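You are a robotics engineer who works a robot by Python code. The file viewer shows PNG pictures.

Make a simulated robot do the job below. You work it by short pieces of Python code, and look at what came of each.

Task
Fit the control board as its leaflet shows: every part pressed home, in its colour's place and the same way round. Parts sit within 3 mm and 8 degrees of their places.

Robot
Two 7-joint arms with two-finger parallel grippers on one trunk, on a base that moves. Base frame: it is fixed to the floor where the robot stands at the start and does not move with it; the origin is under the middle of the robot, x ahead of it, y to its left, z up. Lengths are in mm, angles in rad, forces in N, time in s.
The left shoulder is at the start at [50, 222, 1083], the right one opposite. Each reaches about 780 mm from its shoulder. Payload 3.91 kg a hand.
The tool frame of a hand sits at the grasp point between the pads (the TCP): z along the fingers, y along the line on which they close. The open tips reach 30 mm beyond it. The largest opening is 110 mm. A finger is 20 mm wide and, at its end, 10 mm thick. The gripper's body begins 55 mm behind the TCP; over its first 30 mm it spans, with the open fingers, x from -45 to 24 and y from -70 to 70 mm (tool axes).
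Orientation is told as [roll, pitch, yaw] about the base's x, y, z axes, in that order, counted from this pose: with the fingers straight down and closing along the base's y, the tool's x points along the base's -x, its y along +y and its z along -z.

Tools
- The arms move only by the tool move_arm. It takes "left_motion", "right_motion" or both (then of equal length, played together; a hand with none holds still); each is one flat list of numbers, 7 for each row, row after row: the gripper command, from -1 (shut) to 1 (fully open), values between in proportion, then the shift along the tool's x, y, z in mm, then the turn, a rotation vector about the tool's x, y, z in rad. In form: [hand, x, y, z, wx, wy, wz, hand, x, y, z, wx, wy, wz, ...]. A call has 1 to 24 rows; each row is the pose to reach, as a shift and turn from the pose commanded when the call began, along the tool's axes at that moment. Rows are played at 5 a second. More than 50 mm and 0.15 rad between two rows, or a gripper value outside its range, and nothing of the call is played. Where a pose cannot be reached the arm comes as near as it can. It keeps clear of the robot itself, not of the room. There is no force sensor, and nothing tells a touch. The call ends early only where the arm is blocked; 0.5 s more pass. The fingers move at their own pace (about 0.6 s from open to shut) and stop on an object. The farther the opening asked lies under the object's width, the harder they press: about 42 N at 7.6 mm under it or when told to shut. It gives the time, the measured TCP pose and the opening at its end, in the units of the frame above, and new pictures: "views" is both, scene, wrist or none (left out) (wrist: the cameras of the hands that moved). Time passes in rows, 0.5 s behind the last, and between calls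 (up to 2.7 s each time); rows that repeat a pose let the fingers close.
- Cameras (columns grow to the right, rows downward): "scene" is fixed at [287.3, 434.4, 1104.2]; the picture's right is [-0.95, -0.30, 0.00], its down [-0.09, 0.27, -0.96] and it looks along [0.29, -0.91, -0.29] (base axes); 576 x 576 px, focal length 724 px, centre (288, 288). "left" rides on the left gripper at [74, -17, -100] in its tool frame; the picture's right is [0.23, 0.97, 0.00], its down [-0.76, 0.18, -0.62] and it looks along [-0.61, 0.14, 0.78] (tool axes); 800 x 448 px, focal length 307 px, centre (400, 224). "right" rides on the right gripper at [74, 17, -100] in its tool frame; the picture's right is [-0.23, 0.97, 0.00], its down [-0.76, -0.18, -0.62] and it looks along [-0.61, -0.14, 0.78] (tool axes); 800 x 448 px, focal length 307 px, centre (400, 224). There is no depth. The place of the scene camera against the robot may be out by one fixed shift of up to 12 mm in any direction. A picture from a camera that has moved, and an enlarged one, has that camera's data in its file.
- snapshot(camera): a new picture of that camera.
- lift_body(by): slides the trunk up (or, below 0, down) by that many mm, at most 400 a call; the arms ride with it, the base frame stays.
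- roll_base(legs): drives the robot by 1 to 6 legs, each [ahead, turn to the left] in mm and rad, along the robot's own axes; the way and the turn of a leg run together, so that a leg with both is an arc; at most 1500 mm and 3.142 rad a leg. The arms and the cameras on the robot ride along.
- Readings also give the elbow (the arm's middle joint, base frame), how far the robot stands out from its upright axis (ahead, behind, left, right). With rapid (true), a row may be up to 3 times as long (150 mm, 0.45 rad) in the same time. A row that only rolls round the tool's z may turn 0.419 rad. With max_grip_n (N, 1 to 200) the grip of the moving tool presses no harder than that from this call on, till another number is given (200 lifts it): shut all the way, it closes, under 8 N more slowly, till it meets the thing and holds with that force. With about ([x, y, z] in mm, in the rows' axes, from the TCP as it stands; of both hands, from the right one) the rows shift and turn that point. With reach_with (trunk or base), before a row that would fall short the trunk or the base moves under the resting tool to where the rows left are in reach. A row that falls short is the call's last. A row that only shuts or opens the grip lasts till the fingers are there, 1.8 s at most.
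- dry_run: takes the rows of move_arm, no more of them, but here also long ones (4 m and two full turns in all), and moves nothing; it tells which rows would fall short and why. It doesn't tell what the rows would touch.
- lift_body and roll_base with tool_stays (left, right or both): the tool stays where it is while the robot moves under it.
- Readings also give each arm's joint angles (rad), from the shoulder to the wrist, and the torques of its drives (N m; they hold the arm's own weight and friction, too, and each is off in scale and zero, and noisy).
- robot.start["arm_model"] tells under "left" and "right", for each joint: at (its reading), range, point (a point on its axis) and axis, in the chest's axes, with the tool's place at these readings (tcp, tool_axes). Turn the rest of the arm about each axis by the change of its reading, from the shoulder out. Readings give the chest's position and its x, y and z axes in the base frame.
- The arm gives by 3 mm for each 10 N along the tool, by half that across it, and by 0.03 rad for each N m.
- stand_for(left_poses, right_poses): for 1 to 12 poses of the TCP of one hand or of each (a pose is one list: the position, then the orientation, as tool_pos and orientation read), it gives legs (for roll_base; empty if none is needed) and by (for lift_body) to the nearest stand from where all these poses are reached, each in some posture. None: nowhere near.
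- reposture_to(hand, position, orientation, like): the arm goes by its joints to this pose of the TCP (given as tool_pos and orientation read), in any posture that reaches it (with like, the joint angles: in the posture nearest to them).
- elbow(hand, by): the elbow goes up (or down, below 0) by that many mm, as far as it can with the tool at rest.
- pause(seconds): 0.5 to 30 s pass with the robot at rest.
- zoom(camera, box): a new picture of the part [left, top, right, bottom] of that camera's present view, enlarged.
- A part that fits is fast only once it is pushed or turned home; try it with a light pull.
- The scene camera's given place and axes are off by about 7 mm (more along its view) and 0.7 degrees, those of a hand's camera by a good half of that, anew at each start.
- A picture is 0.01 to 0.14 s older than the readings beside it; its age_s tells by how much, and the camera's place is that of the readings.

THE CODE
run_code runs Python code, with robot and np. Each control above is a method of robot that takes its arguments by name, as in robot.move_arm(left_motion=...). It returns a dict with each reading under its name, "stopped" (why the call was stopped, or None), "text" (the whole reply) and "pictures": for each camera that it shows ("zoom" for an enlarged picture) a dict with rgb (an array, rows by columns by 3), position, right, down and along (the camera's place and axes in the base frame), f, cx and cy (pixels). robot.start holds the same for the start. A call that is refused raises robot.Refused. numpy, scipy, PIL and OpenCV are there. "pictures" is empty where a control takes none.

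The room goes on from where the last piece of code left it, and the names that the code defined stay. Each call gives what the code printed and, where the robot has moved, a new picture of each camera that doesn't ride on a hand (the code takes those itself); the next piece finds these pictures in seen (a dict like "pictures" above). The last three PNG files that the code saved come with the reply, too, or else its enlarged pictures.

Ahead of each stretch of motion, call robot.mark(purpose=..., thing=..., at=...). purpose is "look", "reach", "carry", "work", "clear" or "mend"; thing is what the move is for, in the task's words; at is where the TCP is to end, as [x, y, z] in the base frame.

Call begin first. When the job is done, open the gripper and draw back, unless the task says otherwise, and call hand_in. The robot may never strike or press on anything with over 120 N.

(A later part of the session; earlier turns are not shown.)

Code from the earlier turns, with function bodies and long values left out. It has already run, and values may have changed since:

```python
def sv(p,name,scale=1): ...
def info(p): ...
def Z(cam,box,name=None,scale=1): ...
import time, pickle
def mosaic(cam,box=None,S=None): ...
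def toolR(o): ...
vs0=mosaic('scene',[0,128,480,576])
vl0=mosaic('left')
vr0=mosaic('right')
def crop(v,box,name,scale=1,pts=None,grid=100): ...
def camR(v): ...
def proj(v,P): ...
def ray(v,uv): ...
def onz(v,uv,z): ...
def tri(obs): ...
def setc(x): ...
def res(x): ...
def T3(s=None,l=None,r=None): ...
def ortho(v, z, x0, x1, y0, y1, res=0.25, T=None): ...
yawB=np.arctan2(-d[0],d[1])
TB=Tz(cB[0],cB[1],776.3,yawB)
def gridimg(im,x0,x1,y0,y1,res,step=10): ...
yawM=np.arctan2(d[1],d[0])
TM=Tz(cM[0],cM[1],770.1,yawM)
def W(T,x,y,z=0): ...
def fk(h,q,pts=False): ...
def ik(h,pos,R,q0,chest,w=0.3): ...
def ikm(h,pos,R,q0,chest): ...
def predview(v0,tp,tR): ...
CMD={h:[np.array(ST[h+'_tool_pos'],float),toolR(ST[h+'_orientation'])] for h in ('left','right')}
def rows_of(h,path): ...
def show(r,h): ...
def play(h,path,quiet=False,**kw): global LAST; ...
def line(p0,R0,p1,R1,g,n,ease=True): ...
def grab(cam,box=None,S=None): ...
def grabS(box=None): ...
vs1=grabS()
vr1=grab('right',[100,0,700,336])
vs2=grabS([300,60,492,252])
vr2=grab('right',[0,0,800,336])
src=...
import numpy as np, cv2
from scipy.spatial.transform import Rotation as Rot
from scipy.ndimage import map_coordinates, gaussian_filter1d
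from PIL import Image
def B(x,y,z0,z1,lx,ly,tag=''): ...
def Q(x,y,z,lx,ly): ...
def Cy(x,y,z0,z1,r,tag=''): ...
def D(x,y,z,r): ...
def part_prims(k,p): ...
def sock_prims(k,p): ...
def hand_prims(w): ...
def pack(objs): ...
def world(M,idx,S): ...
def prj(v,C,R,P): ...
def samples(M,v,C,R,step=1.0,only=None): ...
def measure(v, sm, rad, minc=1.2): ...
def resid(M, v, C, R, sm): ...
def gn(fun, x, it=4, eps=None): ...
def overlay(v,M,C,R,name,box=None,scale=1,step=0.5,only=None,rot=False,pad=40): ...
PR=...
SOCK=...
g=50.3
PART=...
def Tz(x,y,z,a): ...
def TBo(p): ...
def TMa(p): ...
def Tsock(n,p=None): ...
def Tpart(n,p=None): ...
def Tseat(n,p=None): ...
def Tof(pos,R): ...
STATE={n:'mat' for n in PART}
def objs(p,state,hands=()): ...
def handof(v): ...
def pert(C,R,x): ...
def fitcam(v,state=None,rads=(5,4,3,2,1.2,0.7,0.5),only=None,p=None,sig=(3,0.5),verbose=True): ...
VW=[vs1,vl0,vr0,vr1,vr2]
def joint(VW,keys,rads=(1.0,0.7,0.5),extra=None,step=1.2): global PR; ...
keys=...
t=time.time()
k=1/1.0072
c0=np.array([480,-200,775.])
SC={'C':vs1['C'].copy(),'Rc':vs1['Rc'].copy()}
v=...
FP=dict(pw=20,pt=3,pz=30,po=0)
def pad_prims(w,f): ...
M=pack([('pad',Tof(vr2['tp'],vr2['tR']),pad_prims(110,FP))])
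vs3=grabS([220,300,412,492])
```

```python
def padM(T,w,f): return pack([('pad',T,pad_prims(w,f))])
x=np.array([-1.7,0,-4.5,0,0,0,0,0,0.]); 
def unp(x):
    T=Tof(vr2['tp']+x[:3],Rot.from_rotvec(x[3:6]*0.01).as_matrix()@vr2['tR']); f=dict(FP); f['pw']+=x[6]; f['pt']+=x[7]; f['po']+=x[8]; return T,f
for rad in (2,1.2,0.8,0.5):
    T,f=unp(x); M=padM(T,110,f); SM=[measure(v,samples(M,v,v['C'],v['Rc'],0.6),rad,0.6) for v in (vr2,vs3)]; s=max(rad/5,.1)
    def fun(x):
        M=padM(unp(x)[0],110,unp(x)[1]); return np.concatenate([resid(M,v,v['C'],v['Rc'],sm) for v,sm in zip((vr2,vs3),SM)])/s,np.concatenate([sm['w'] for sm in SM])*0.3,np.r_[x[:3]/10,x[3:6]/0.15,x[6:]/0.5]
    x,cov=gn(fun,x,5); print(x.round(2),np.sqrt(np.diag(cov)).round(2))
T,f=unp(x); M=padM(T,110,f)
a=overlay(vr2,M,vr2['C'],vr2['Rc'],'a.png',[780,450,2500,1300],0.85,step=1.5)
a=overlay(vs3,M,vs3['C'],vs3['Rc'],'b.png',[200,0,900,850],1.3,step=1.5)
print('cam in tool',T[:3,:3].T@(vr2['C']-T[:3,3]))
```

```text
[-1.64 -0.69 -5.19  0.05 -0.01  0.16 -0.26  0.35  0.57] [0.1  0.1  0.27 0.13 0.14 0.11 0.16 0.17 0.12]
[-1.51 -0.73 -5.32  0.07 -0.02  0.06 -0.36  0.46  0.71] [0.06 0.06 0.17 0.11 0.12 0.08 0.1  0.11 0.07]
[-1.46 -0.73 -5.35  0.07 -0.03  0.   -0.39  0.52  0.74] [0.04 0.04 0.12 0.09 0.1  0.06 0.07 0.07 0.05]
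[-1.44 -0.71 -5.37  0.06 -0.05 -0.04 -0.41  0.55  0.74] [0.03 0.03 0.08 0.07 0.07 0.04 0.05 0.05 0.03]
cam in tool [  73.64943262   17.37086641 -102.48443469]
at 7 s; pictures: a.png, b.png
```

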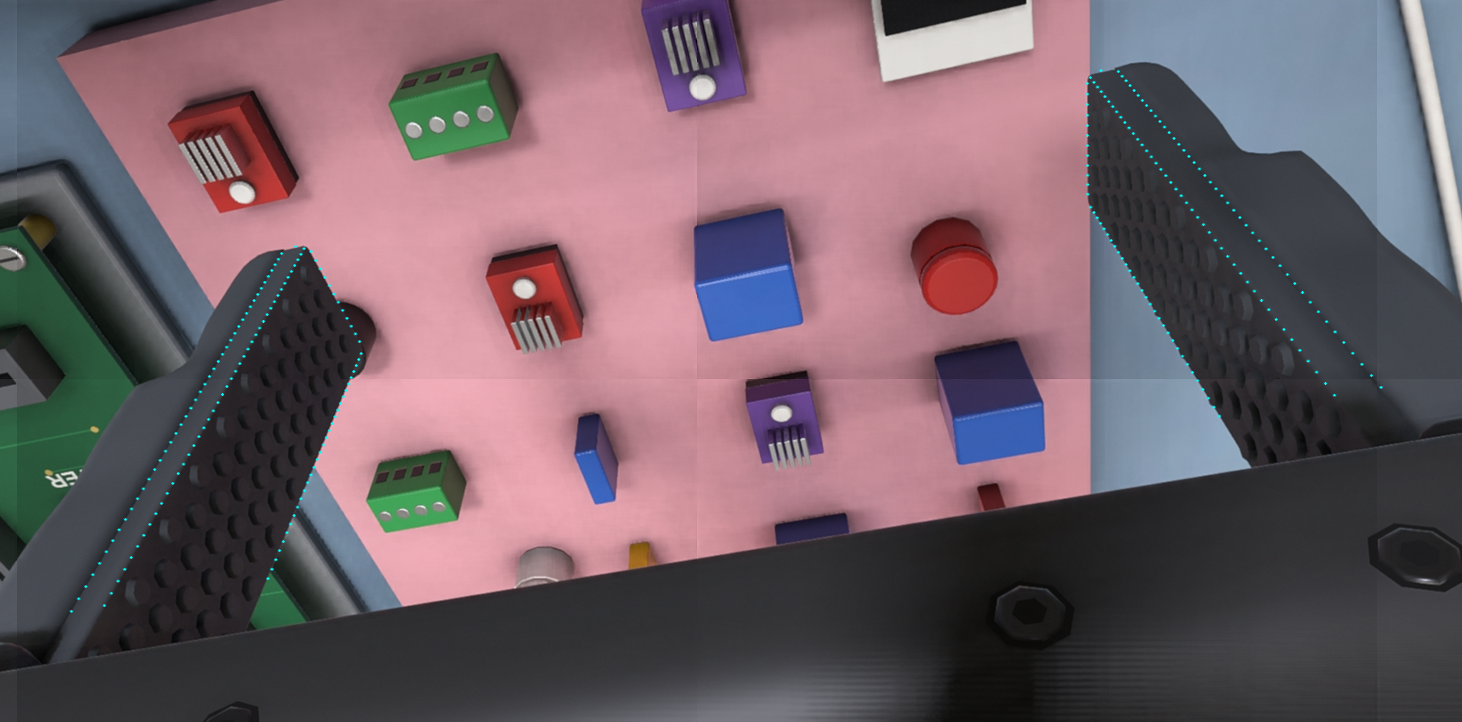

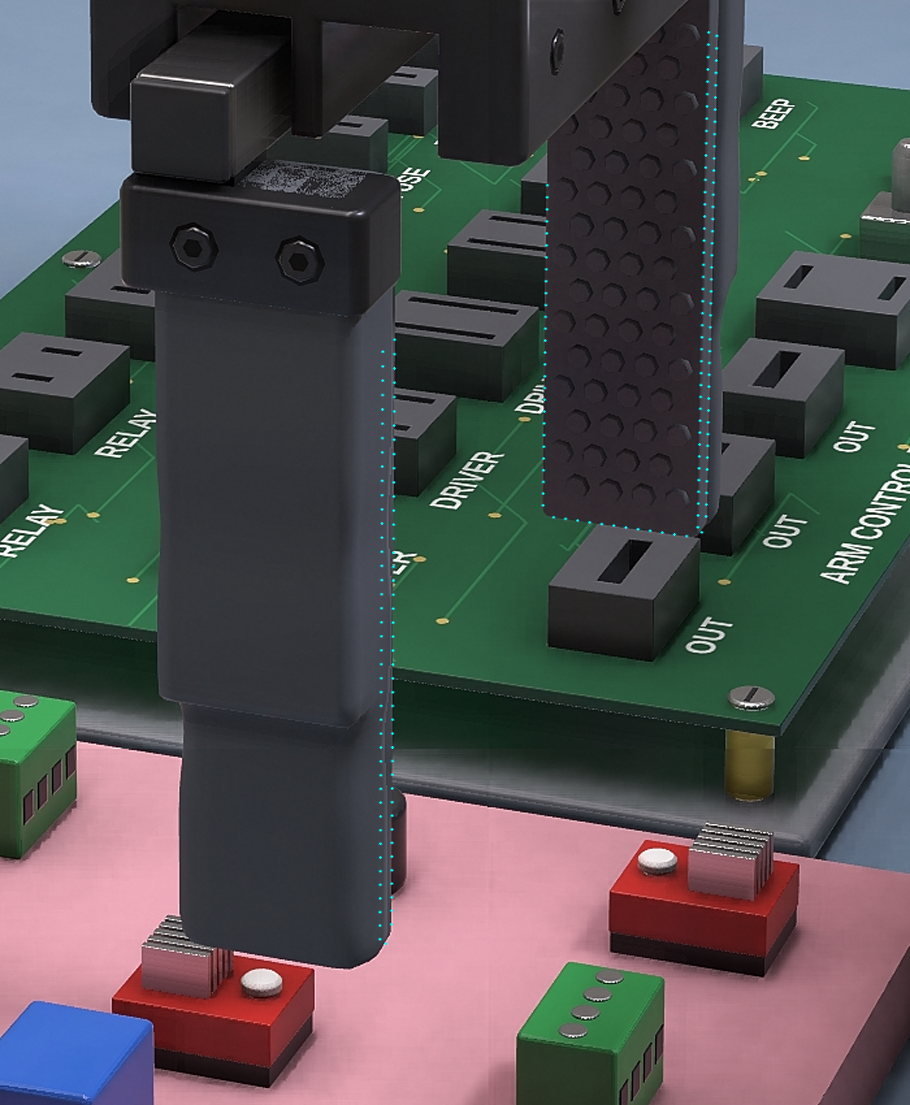

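```python
FP=f
XC=np.eye(4); XC[:3,3]=T[:3,:3].T@(vr2['C']-T[:3,3])
XC[:3,:3]=Rot.from_matrix([v['tR'].T@v['Rc'].T for v in (vr0,vr1,vr2)]).mean().as_matrix()
sh=np.array([1.2,1.1,3.8])
for a in 'bm':
    PR[a+'x']+=sh[0]; PR[a+'y']+=sh[1]; PR[a+'z']+=sh[2]
for v in VW: v['C']=v['C']+sh
SC={'C':vs1['C'].copy(),'Rc':vs1['Rc'].copy()}
for v in (vs0,vs2,vs3): v.update(SC)
def camT(v): return Tof(v['C'],v['Rc'].T)
def toolT(v): return camT(v)@np.linalg.inv(XC)
def handof(v):
    if 'tp' in v: return [(toolT(v) if v['cam']=='right' else Tof(v['tp'],v['tR']),v['w'])]
    return v.get('hands',[])
ERR=[]   # commanded pose and true minus commanded
def rec(v):
    T=toolT(v); d=T[:3,3]-v['cp']; dr=Rot.from_matrix(T[:3,:3]@v['cR'].T).as_rotvec()
    print('true',T[:3,3].round(2),'true-cmd',d.round(2),dr.round(4),'true-read',(T[:3,3]-v['tp']).round(2)); return d,dr
rec(vr2)
def G(w): return 2*w/110-1
def YR(y): return toolR([0,0,y])
Y0=PR['ba']; Y1=Y0-np.pi
def lookR(box=(200,0,600,336),only=None,rads=(2.5,1.5,0.9,0.5),state=None,S=None):
    v=grab('right',list(box),S); Tc=Tof(0.5*(v['tp']+v['position']-v['tR']@np.array([74,17,-100.])),v['tR'])@XC
    v['C']=Tc[:3,3].copy(); v['Rc']=Tc[:3,:3].T.copy(); v['state']=dict(state or STATE)
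    fitcam(v,rads=rads,only=only,sig=(1.5,0.2)); v['err']=rec(v); return v
def lookS(P,half=48):
    v0=dict(SC,f=724.,cx=288.,cy=288.); u=proj(dict(v0,position=SC['C']),P)
    l=int(np.clip(u[0]-half,0,576-2*half)); t=int(np.clip(u[1]-half,0,576-2*half))
    return grabS([l,t,l+2*half,t+2*half])
n='drv4'; pg=Tpart(n)[:3,3]+[0,0,32.2]; print(pg)
p0,R0=CMD['right']
path=line(p0,R0,pg,YR(Y0),G(28),5)
robot.mark(purpose='reach',thing='purple driver',at=pg.tolist())
r=play('right',path)
v=lookR(); vg=v
M=pack(objs(PR,STATE,handof(v))); _=overlay(v,M,v['C'],v['Rc'],'a.png',[0,0,1600,1200],0.8,step=1.5)
s_=lookS(pg-[0,0,25]); _=overlay(s_,padM(toolT(v),v['w'],FP),s_['C'],s_['Rc'],'b.png',[0,0,576,576],1.5,step=1.5)
```

```text
true [ 435.95 -137.12  880.31] true-cmd [-0.01  0.07  0.21] [ 0.0009 -0.0025  0.0009] true-read [-0.15  0.28 -1.49]
[ 436.76346182 -136.43857319  806.06908487]
t 8.7 stop None pos [ 438.  -136.   808.2] err [1.2 0.4 2.1] rot err [ 0.001 -0.001  0.001] w 28.2
   q [ 1.45  0.75 -1.77  2.13 -1.8   1.38 -1.68] tq [10.21, 1.08, 6.05, 1.45, -0.08, -0.02, -0.04] chest [94.3, -0.7, 1086.6]
cam fit [-1.62  0.21 -1.07  0.01  0.1   0.08] n 1447 med 0.041
true [ 436.78 -135.67  806.89] true-cmd [0.02 0.77 0.82] [ 0.0009 -0.0021  0.0005] true-read [-1.22  0.33 -1.31]
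at 9 s; pictures: scene, a.png, b.png
```

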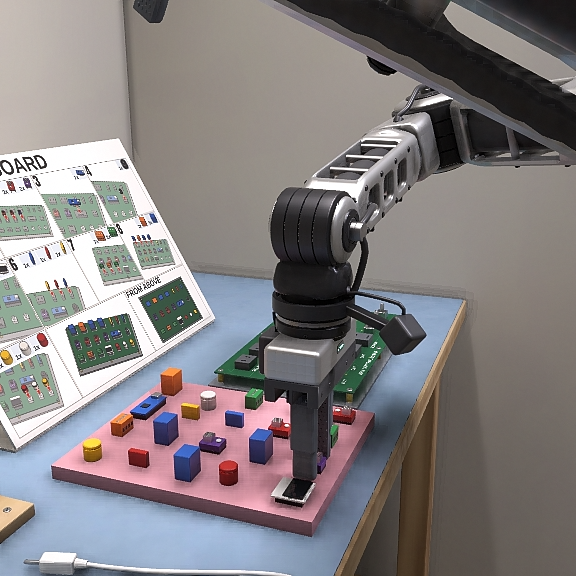

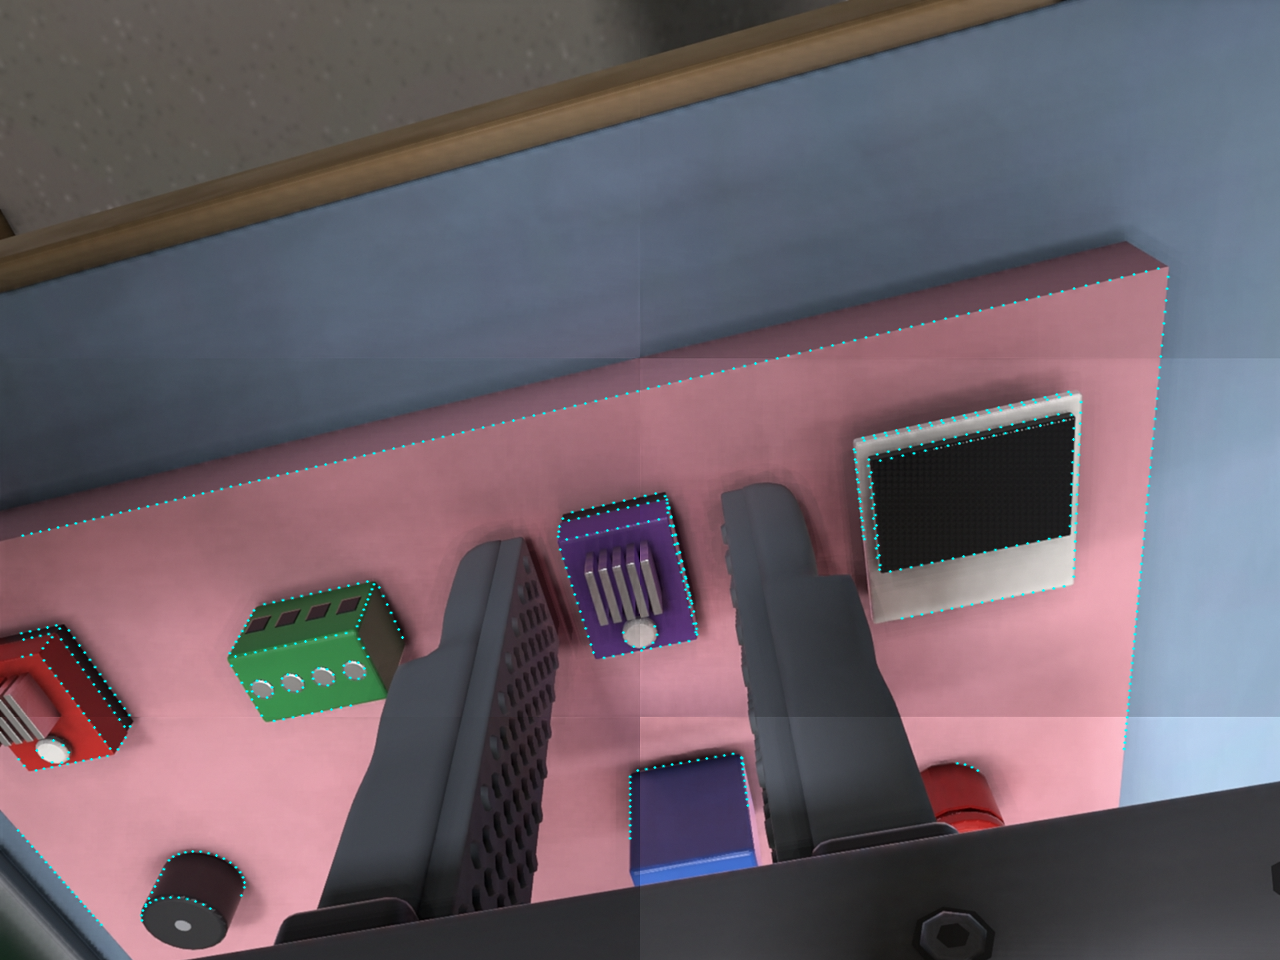

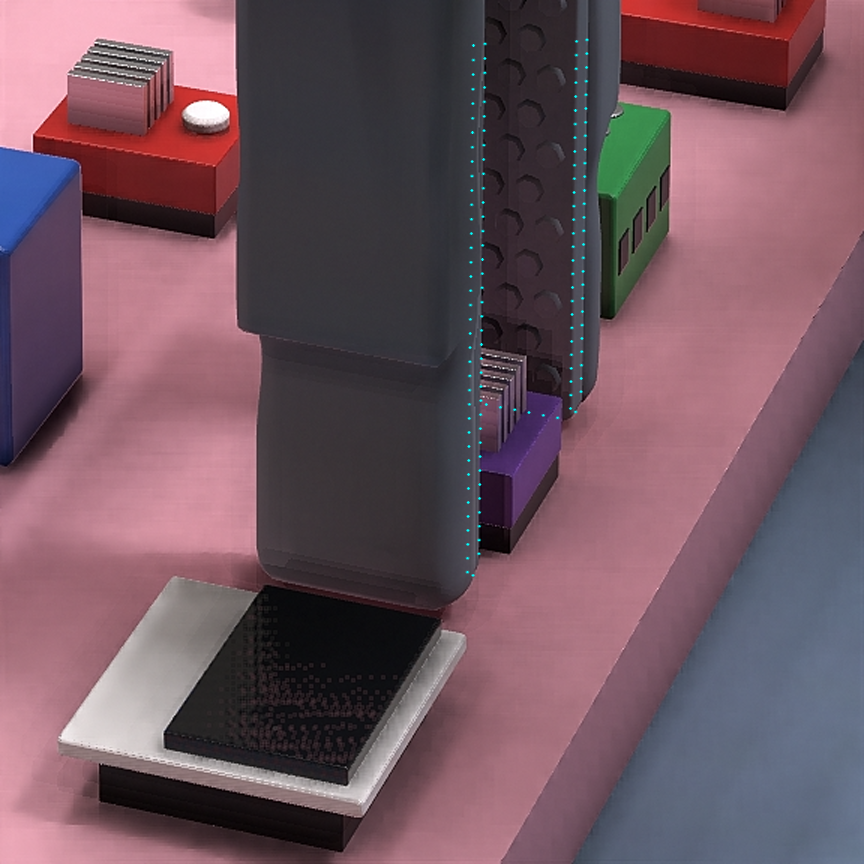

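```python
v=lookR(); print(v['position'],vg['position'],v['age_s'])
M=padM(toolT(v),28.1,FP); _=overlay(v,M,v['C'],v['Rc'],'a.png',[450,550,1150,1150],1.6,step=1.5)
```

```text
cam fit [-1.62  0.21 -1.06  0.01  0.1   0.08] n 1447 med 0.041
true [ 436.78 -135.67  806.89] true-cmd [0.02 0.77 0.82] [ 0.0009 -0.0021  0.0006] true-read [-1.22  0.33 -1.31]
[ 365.5 -114.9  907.5] [ 365.5 -114.9  907.5] 0.025
at 9 s; pictures: a.png
```

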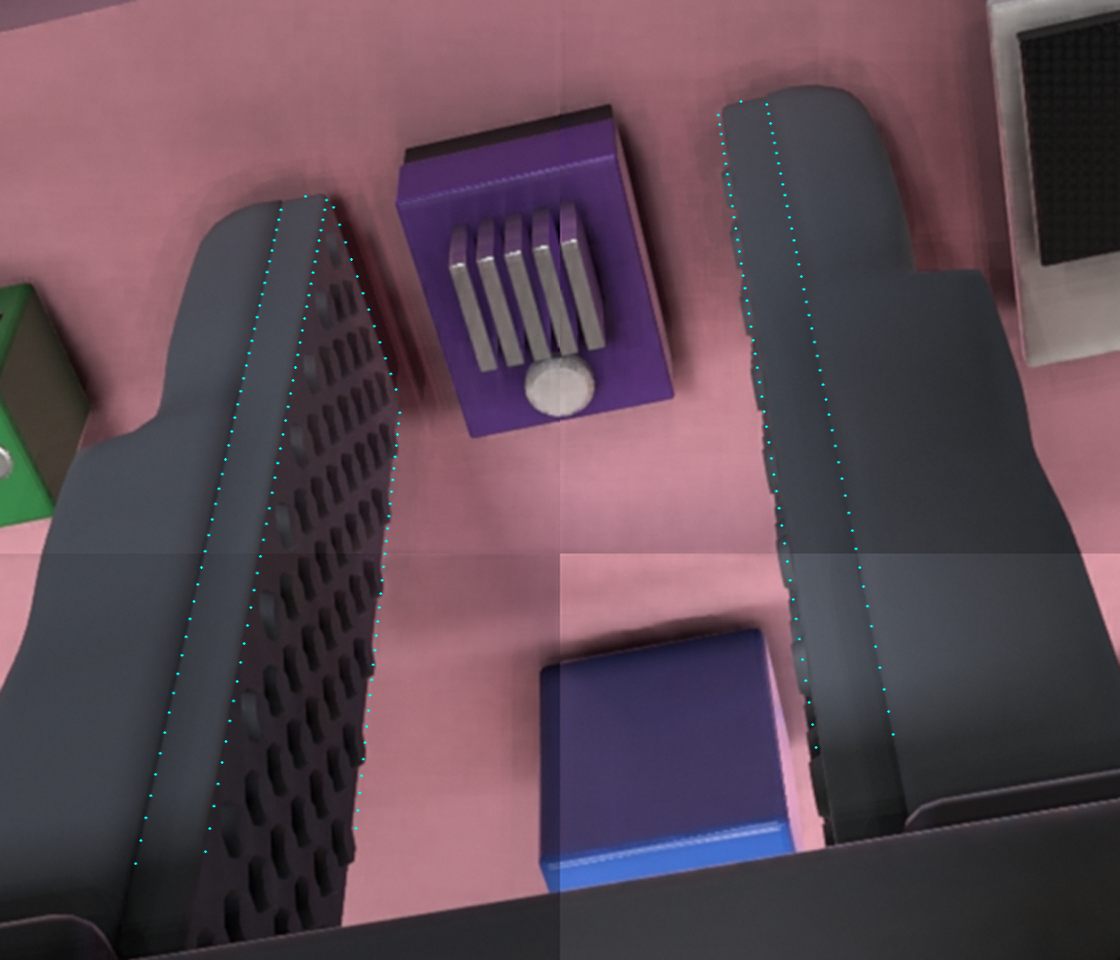

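```python
pc=pg+np.array([0,-0.7,-0.7]); R=YR(Y0)
robot.mark(purpose='carry',thing='purple driver',at=(pc+[0,0,32]).tolist())
path=[(pc,R,G(24)),(pc,R,-1),(pc+[0,0,4],R,-1),(pc+[0,0,13],R,-1),(pc+[0,0,32],R,-1)]
r=play('right',path)
def inhand(v,n,T0,s_=None,rads=(2,1.2,0.7,0.4),sig=(1.0,0.5,1.0,1.5,2.0,1.5),verbose=True):
    # T0: guess of the part's pose in the tool frame; fits it in the hand picture (and the scene picture)
    Tt=toolT(v); x=np.zeros(6); vs=[v]+([s_] if s_ is not None else [])
    st={k:s for k,s in STATE.items() if k!=n}
    def Tp(x): return T0@Tof(x[:3],Rot.from_rotvec(x[3:]*0.01).as_matrix())
    prs=part_prims(n[:3],PR)
    for rad in rads:
        M=pack([('H',Tt@Tp(x),prs),('hand',Tt,hand_prims2(v['w']))]+objs(PR,st))
        SM=[measure(u,samples(M,u,u['C'],u['Rc'],0.4,lambda a:a=='H'),rad) for u in vs]; s=max(rad/5,.1)
        def fun(x):
            M=pack([('H',Tt@Tp(x),prs)]); return np.concatenate([resid(M,u,u['C'],u['Rc'],sm) for u,sm in zip(vs,SM)])/s,np.concatenate([sm['w'] for sm in SM])*0.4,x/np.array(sig)
        x,cov=gn(fun,x,5)
    if verbose: print('in hand',x.round(2),'sd',np.sqrt(np.diag(cov)).round(2),'n',[len(sm['w']) for sm in SM],'med',np.median(np.abs(fun(x)[0]*s)).round(3))
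    return Tp(x)
def hand_prims2(w):
    o=[]
    for s in (-1,1): o+=[B(0,s*(w/2+5.6),2,30,20,9.6,'o'),B(0,s*(w/2+9),-55,4,21,16,'o'),B(0,s*(w/2+9),-56,-42,29,22,'o')]
    return o+[B(0,0,-120,-54,51,142,'o'),B(-34,0,-100,-54,24,60,'o')]
def showheld(v,s_,n,Th,extra_only=None,sc=(1.6,1.6)):
    st=dict(STATE); st[n]=toolT(v)@Th
    M=pack(objs(PR,st)+[('hand',toolT(v),hand_prims2(v['w']))])
    u=proj(v,st[n][:3,3]); a=overlay(v,M,v['C'],v['Rc'],None,[u[0]-220,max(u[1]-260,0),u[0]+220,max(u[1]-260,0)+480],2,step=1.5)
    u=proj(s_,st[n][:3,3]); t=int(np.clip(u[1]-150,0,s_['rgb'].shape[0]-320)); l=int(np.clip(u[0]-110,0,s_['rgb'].shape[1]-220))
    b=overlay(s_,M,s_['C'],s_['Rc'],None,[l,t,l+220,t+320],3,step=1.5)
    Image.fromarray(np.hstack([a,b])).save('a.png')
STATE[n]='hand'
v=lookR(); s_=lookS(toolT(v)[:3,3]-[0,0,30])
Th0=np.linalg.inv(Tof(pg,YR(Y0)))@Tpart(n)
Th=inhand(v,n,Th0,s_); showheld(v,s_,n,Th); sv(s_,'b.png',1.6)
```

```text
t 10.8 stop None pos [ 437.  -138.2  839.1] err [ 0.2 -1.1  1.7] rot err [ 0.001 -0.001  0.001] w 15.5
   q [ 1.51  0.77 -1.72  2.17 -1.72  1.44 -1.68] tq [10.62, 0.68, 6.39, 0.61, 0.06, 0.08, -0.11] chest [94.3, -0.7, 1086.5]
cam fit [-1.    0.66 -0.82  0.01  0.11  0.1 ] n 1709 med 0.037
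true [ 436.25 -137.34  838.89] true-cmd [-0.52 -0.2   1.52] [ 0.0009 -0.0021  0.0003] true-read [-0.75  0.86 -0.21]
in hand [-0.69 -0.1   0.39 -0.44  0.56 -0.01] sd [0.06 0.09 0.11 0.93 0.42 0.44] n [249, 132] med 0.068
at 11 s; pictures: scene, a.png, b.png
```

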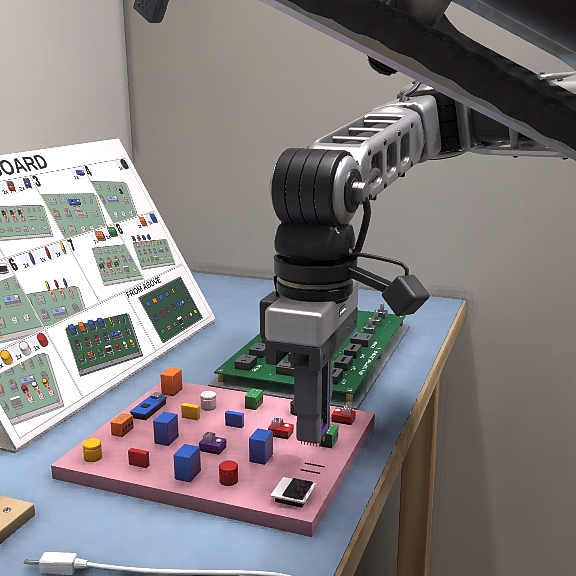

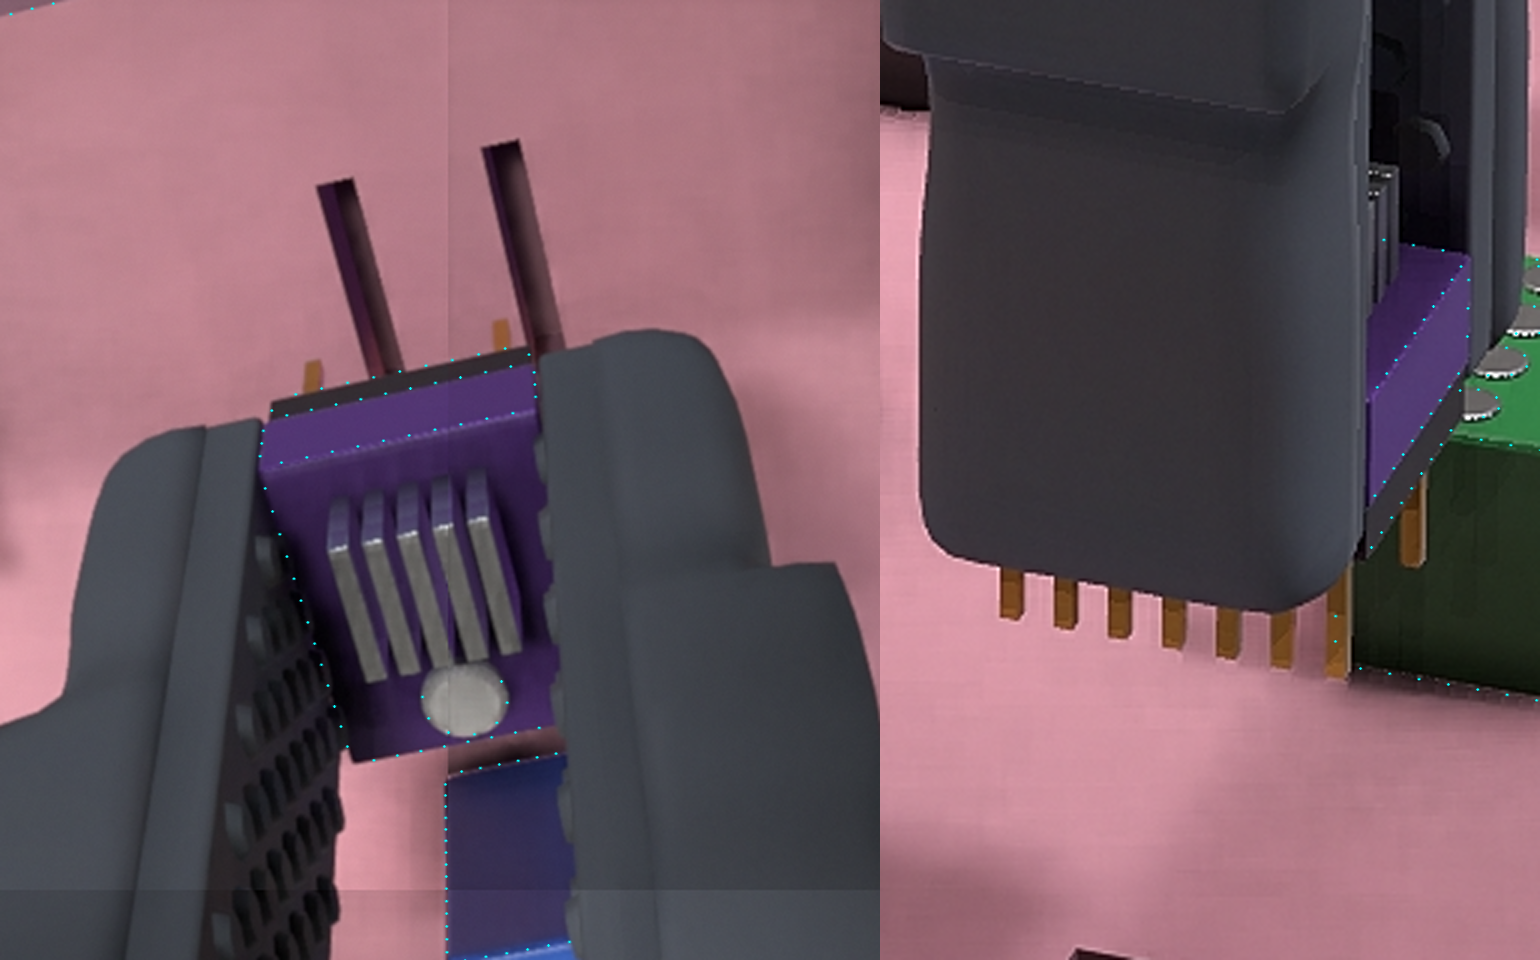

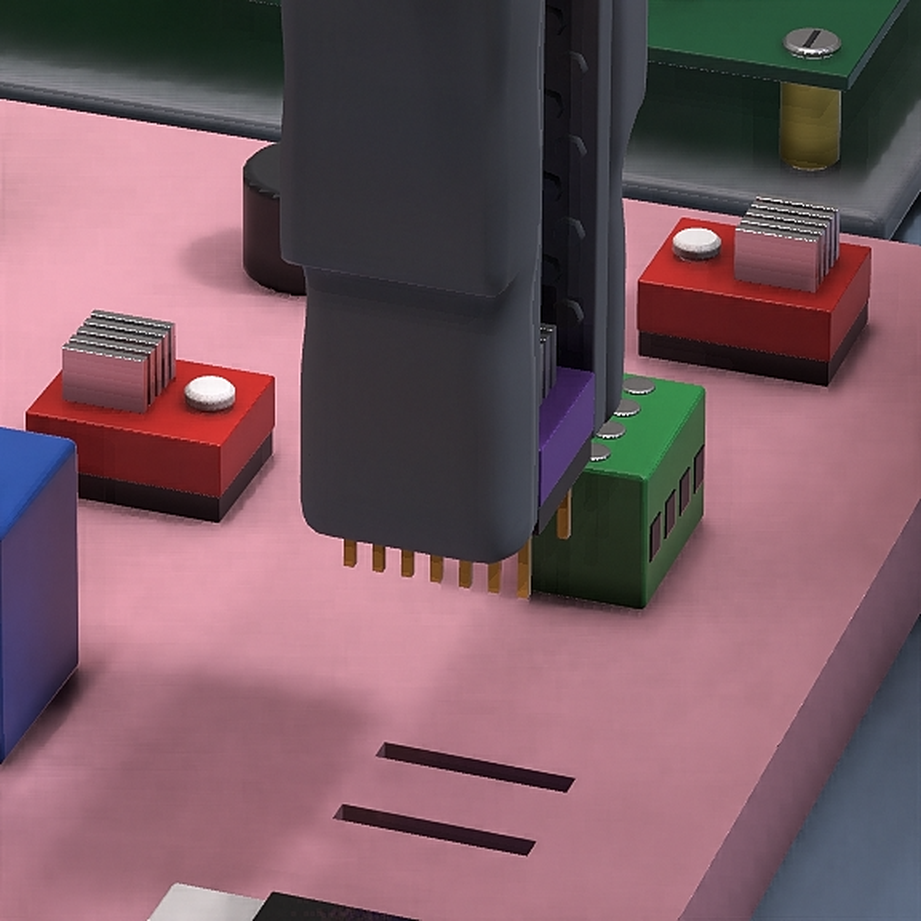

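```python
def rows_of(h,path):
    p0,R0=CMD[h]; out=[]; prev=np.zeros(3)
    for p,R,g in path:
        w=Rot.from_matrix(R0.T@R).as_rotvec(); a=np.linalg.norm(w)
        if a>1:
            w2=w-2*np.pi*w/a
            if np.linalg.norm(w2-prev)<np.linalg.norm(w-prev): w=w2
        prev=w; out+=[float(g)]+[float(x) for x in R0.T@(p-p0)]+[float(x) for x in w]
    return out
def sm3(s): s=np.clip(s,0,1); return s*s*(3-2*s)
def toolfor(Tpart_,Th): return Tpart_@np.linalg.inv(Th)
Tg=toolfor(Tseat(n)@Tz(0,0,10.5,0),Th); print(Tg.round(3))
p0,R0=CMD['right']; p1=Tg[:3,3].copy(); path=[]
N=23
for i in range(1,N+1):
    s=sm3(i/21.5); p=p0+(p1-p0)*s; u=i/N
    p[2]=p0[2]+(858-p0[2])*np.sin(min(u/0.25,1)*np.pi/2)+(p1[2]-858)*sm3((u-0.72)/0.28)
    path.append((p,YR(Y0-np.pi*min(i/22,1)),-1))
print(robot.dry_run(right_motion=rows_of('right',path))['text'])
robot.mark(purpose='carry',thing='purple driver',at=p1.tolist())
r=play('right',path)
```

```text
[[ 9.98000e-01 -5.50000e-02  6.00000e-03  5.12843e+02]
 [-5.50000e-02 -9.98000e-01  4.00000e-03 -4.49937e+02]
 [ 6.00000e-03 -4.00000e-03 -1.00000e+00  8.32113e+02]
 [ 0.00000e+00  0.00000e+00  0.00000e+00  1.00000e+00]]
every row is in reach
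t 15.7 stop None pos [ 513.1 -450.4  834.1] err [ 0.3 -0.5  2. ] rot err [-0.    -0.003 -0.003] w 15.5
   q [ 1.44  1.33 -1.62  1.59 -1.61  1.4   0.32] tq [8.48, 1.62, 6.87, 0.12, -0.01, -0.02, -0.12] chest [93.7, 0.5, 1084.6]
at 16 s; pictures: scene
```

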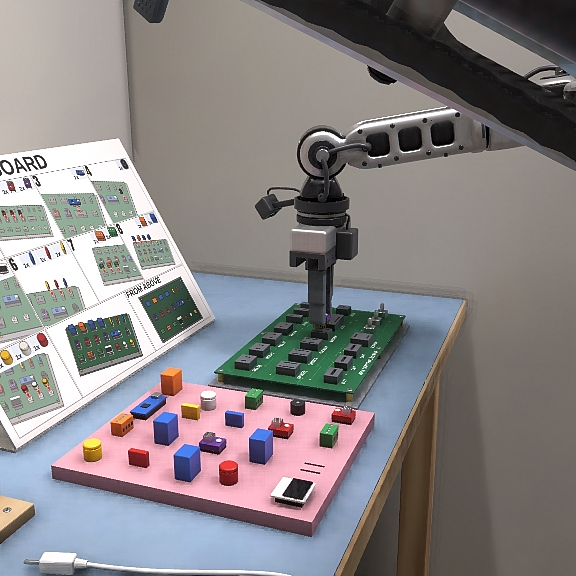

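```python
def rel(n,v,Th):
    D=np.linalg.inv(Tseat(n))@toolT(v)@Th
    print('part vs seat (board axes): xyz',D[:3,3].round(2),'rot deg',np.degrees(Rot.from_matrix(D[:3,:3]).as_rotvec()).round(2)); return D
v=lookR(); s_=lookS(toolT(v)[:3,3]-[0,0,35])
Th=inhand(v,n,Th,s_); D_=rel(n,v,Th); showheld(v,s_,n,Th)
M=pack(objs(PR,STATE,handof(v))); _=overlay(v,M,v['C'],v['Rc'],'b.png',[0,0,1600,1200],0.8,step=1.5)
```

```text
cam fit [ 0.56  0.65 -0.6  -0.05 -0.23 -0.25] n 2702 med 0.062
true [ 513.86 -449.96  833.36] true-cmd [ 1.02 -0.03  1.25] [ 0.0003 -0.0007 -0.0007] true-read [ 0.76  0.44 -0.74]
in hand [ 0.3  -0.28  0.37  0.25 -2.43 -0.17] sd [0.04 0.05 0.04 0.54 0.47 0.29] n [248, 172] med 0.053
part vs seat (board axes): xyz [ 1.17 -0.38 12.13] rot deg [-0.09 -1.11 -0.03]
at 16 s; pictures: a.png, b.png
```

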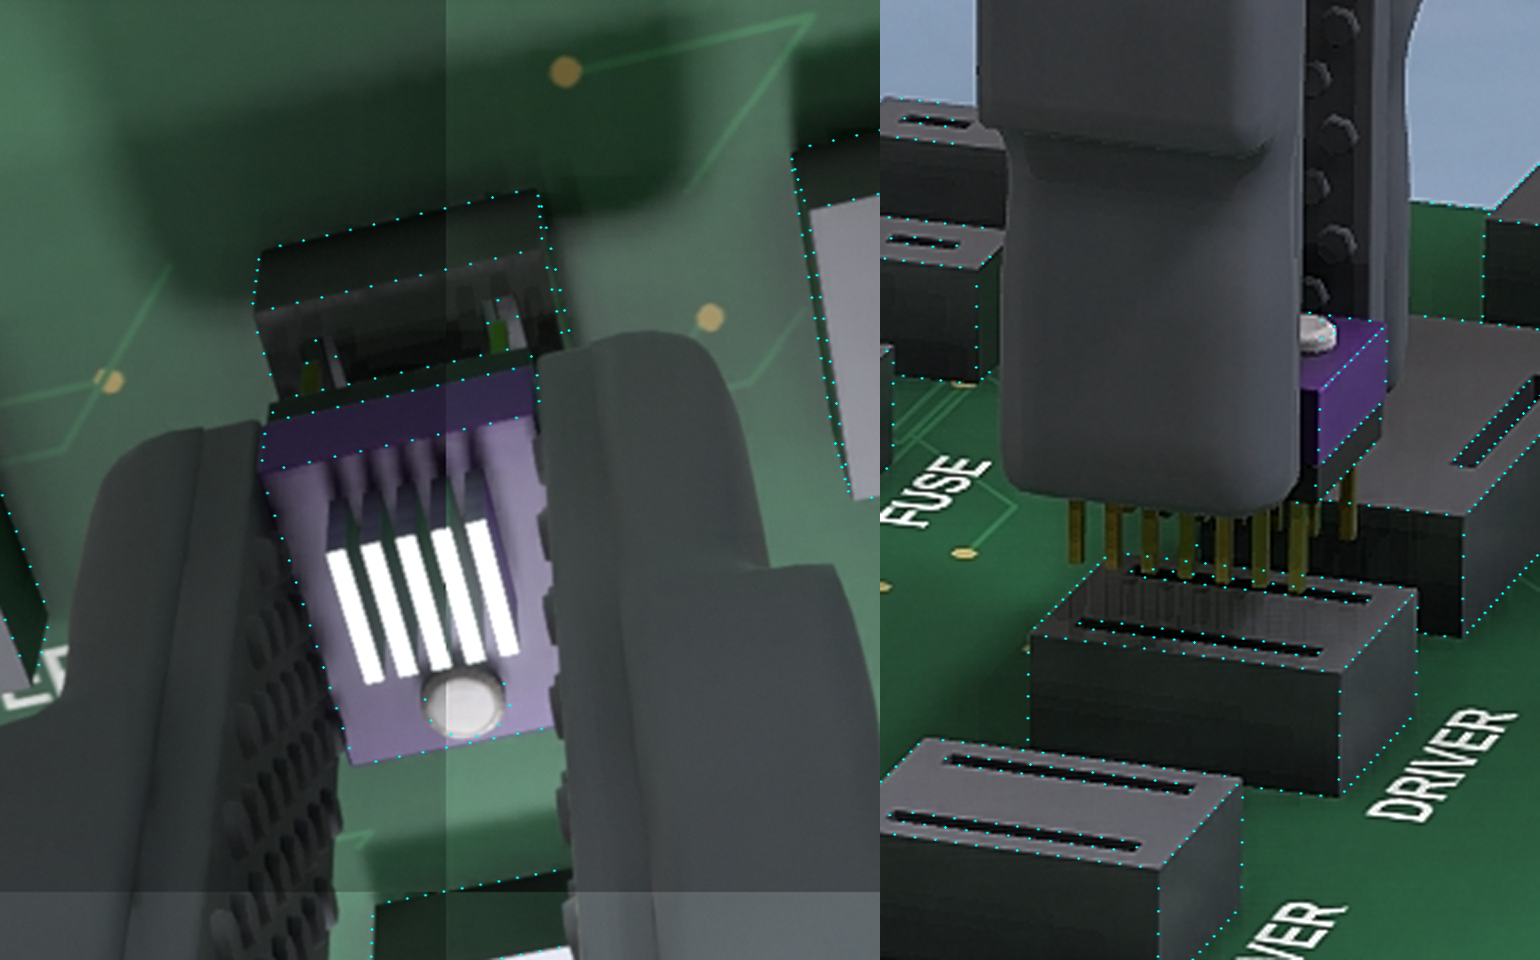

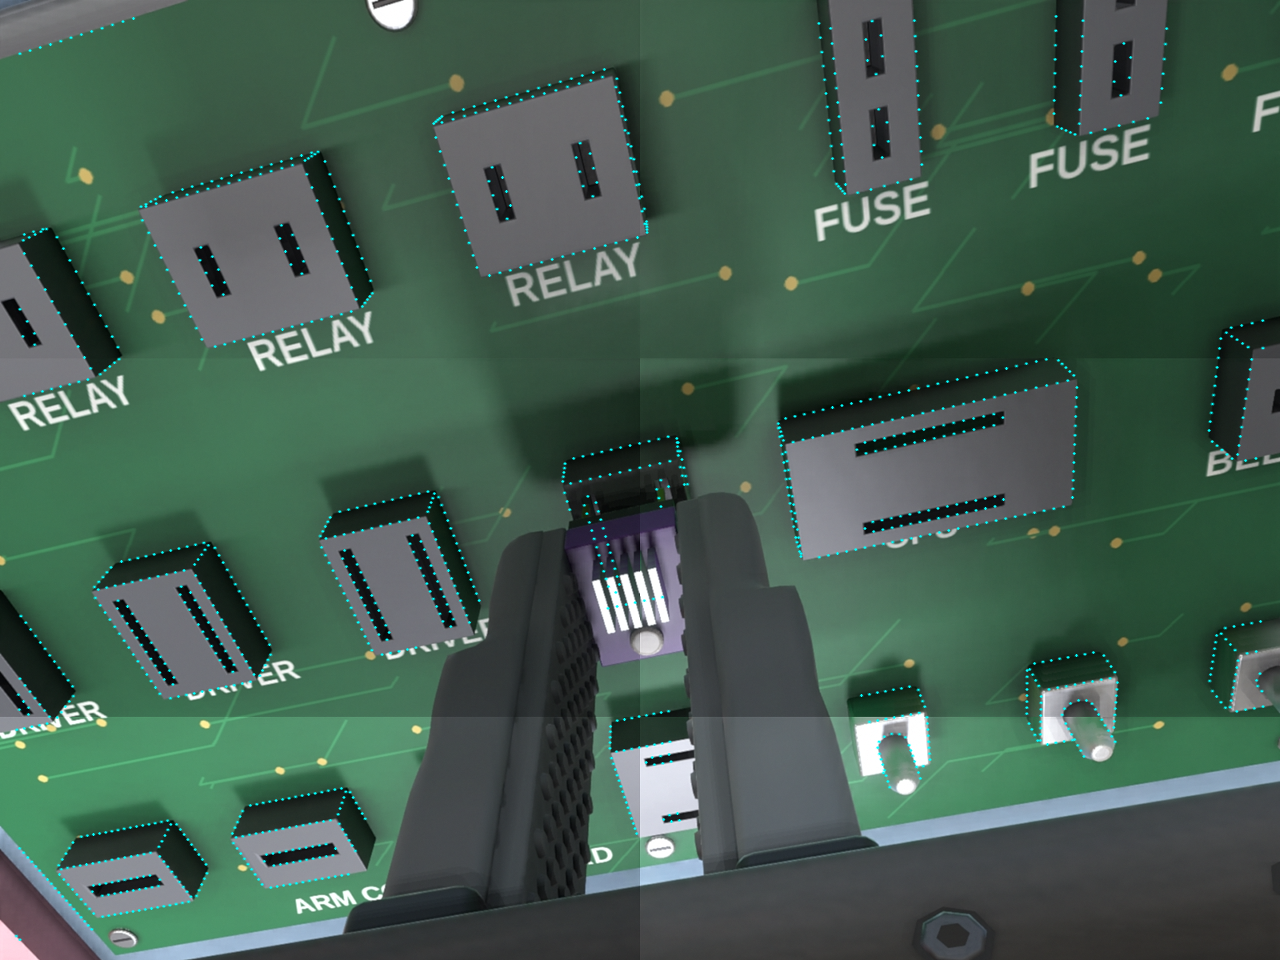

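```python
_objs=objs
def objs(p,state,hands=()):
    o=_objs(p,state,hands)
    return [(a,b,[(k,c,h,'o') for k,c,h,t in prs if k in('box','cyl')]) if a.startswith('H.') else (a,b,prs) for a,b,prs in o]
v['state']=dict(STATE); v['state'][n]=toolT(v)@Th; vb1=v
VW=[vs1,vl0,vr0,vr1,vr2,vg,vb1]
keys2=[k for k in keys]
old=dict(PR)
joint(VW,keys2,rads=(0.6,0.45),extra=lambda p:np.array([(p['S.drv1.y']-p['S.drv4.y']-126.0)/0.01]))
print({k:round(float(PR[k]-old[k]),2) for k in keys2 if abs(PR[k]-old[k])>0.04})
print(vs1['C']-SC['C'])
SC={'C':vs1['C'].copy(),'Rc':vs1['Rc'].copy()}; s_.update(SC); rec(v)
def padfit(v,s_):
    Tt=toolT(v); x=np.zeros(2)
    st=v['state']
    for rad in (1,0.6,0.4):
        TT=lambda x: Tof(Tt[:3,3]+[x[0],0,x[1]],Tt[:3,:3])
        M=pack([('pad',TT(x),pad_prims(v['w'],FP))]+objs(PR,st)); sm=measure(s_,samples(M,s_,s_['C'],s_['Rc'],0.5,lambda a:a=='pad'),rad,0.6)
        x,cov=gn(lambda x:(resid(padM(TT(x),v['w'],FP),s_,s_['C'],s_['Rc'],sm)/0.15,sm['w'],x/1),x,4)
    return x
print('pad in scene',padfit(v,s_))
PINS={'drv':[B(i*2.54,s*6,-6,0,1,1) for i in range(-3,4) for s in (-1,1)]}
_pp=part_prims
HELD=[False]
def part_prims(k,p): return _pp(k,p)+(PINS.get(k,[]) if HELD[0] else [])
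_inh=inhand
def inhand(*a,**k):
    HELD[0]=True
    try: return _inh(*a,**k)
    finally: HELD[0]=False
Th2=inhand(v,n,Th,s_,rads=(0.5,0.4)); D_=rel(n,v,Th2); print('pin tips',(D_@np.array([0,0,-6,1])).round(2))
M=pack([('H',toolT(v)@Th2,_pp('drv',PR)+PINS['drv']),('hand',toolT(v),hand_prims2(v['w']))])
u=proj(s_,(toolT(v)@Th2)[:3,3]); _=overlay(s_,M,s_['C'],s_['Rc'],'a.png',[u[0]-90,u[1]-80,u[0]+90,u[1]+80],6,step=0.8)
u=proj(v,(toolT(v)@Th2)[:3,3]); _=overlay(v,M,v['C'],v['Rc'],'b.png',[u[0]-130,u[1]-140,u[0]+130,u[1]+140],4,step=0.8)
```

```text
0.6 26870 0.055
0.45 26794 0.053
{'c_x': 0.07, 's_hb': -0.14, 's_h': 0.05, 's_gh': 0.1, 's_gly': -0.07, 'Sr_x': -0.05, 'Sr_l': 0.1, 'Sr_w': 0.05, 'Sf_y': -0.05, 'Sf_l': 0.08, 'Sf_w': 0.06, 'Sc_l': 0.07, 'Sc_w': 0.07, 'Ss_y': -0.05, 'Sk_h': 0.05, 'P.fus1.y': -0.06, 'P.fus2.x': 0.05, 'P.trm2.x': 0.06, 'P.rel2.x': 0.07, 'P.rel3.y': 0.06}
[-0.00075275  0.03966567  0.04281228]
true [ 513.85 -449.94  833.38] true-cmd [ 1.01 -0.01  1.27] [ 0.0002 -0.0007 -0.0008] true-read [ 0.75  0.46 -0.72]
pad in scene [-0.06779482  0.32631945]
in hand [ 0.05  0.02  0.02  0.45 -0.56  0.08] sd [0.03 0.04 0.03 0.5  0.31 0.27] n [255, 267] med 0.079
part vs seat (board axes): xyz [ 1.21 -0.34 12.15] rot deg [ 0.16 -1.44  0.02]
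pin tips [ 1.36 -0.33  6.15  1.  ]
at 16 s; pictures: a.png, b.png
```

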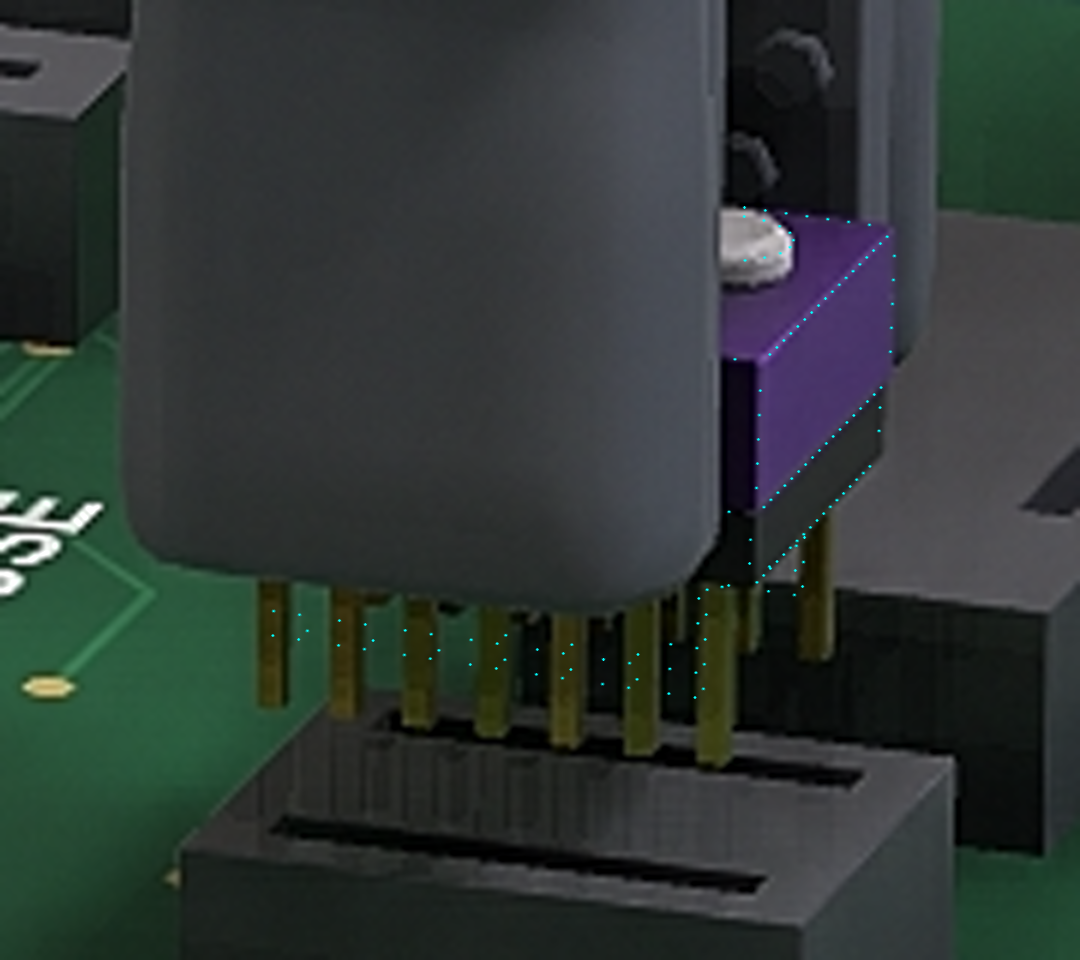

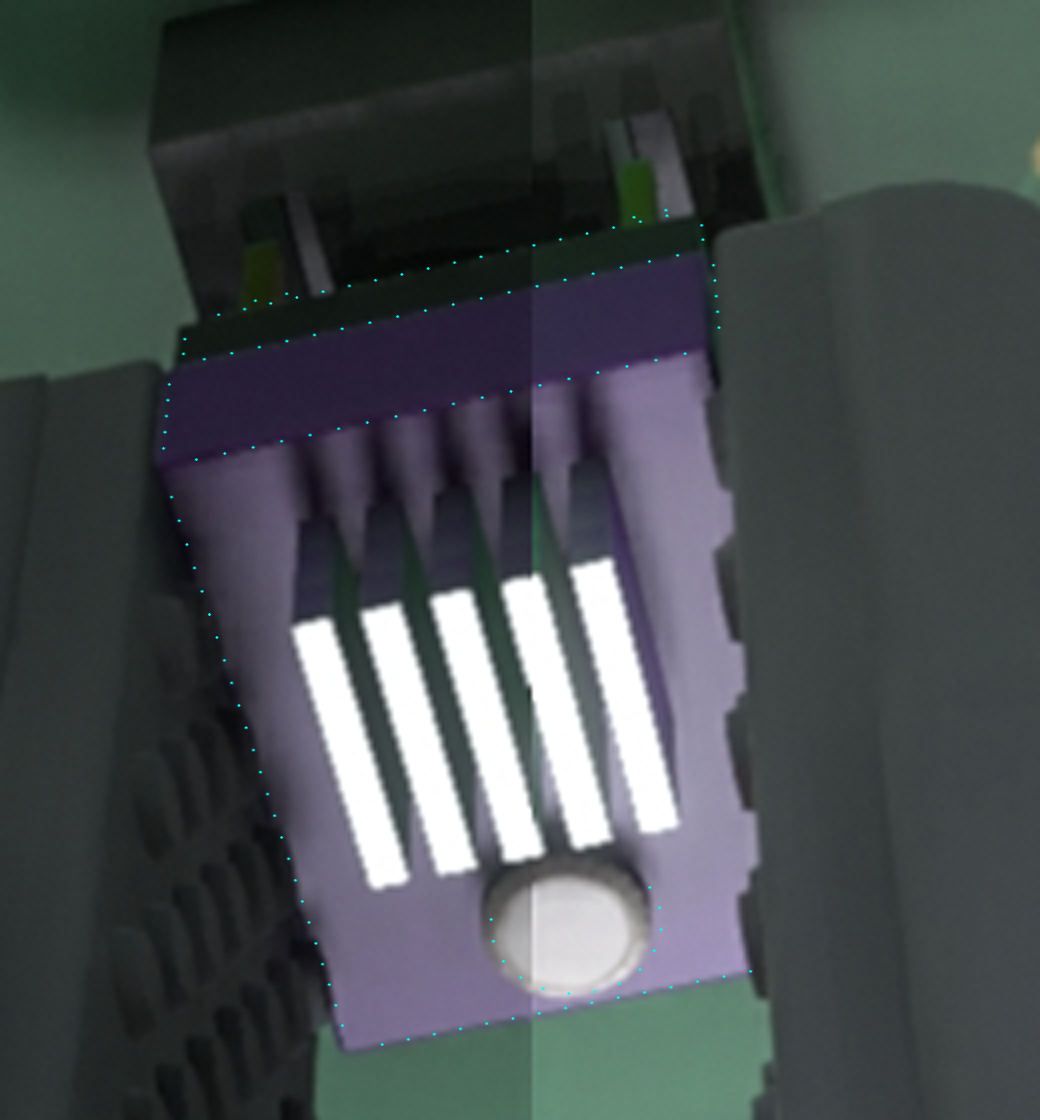

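```python
PINS={'drv':[B(i*2.75,s*6,-8,0,1,1) for i in range(-3,4) for s in (-1,1)]}
Th2=inhand(v,n,Th,s_,rads=(0.5,0.4,0.35)); D_=rel(n,v,Th2); print('pin tips',(D_@np.array([0,0,-8,1])).round(2))
M=pack([('H',toolT(v)@Th2,_pp('drv',PR)+PINS['drv']),('hand',toolT(v),hand_prims2(v['w']))])
u=proj(s_,(toolT(v)@Th2)[:3,3]); _=overlay(s_,M,s_['C'],s_['Rc'],'a.png',[u[0]-90,u[1]-80,u[0]+90,u[1]+80],6,step=0.8)
u=proj(v,(toolT(v)@Th2)[:3,3]); _=overlay(v,M,v['C'],v['Rc'],'b.png',[u[0]-130,u[1]-140,u[0]+130,u[1]+140],4,step=0.8)
```

```text
in hand [-0.16  0.11 -0.08  1.02  1.83  0.92] sd [0.02 0.03 0.03 0.38 0.26 0.26] n [297, 449] med 0.117
part vs seat (board axes): xyz [ 1.   -0.25 12.05] rot deg [ 0.49 -0.06  0.5 ]
pin tips [ 1.01 -0.19  4.05  1.  ]
at 16 s; pictures: a.png, b.png
```

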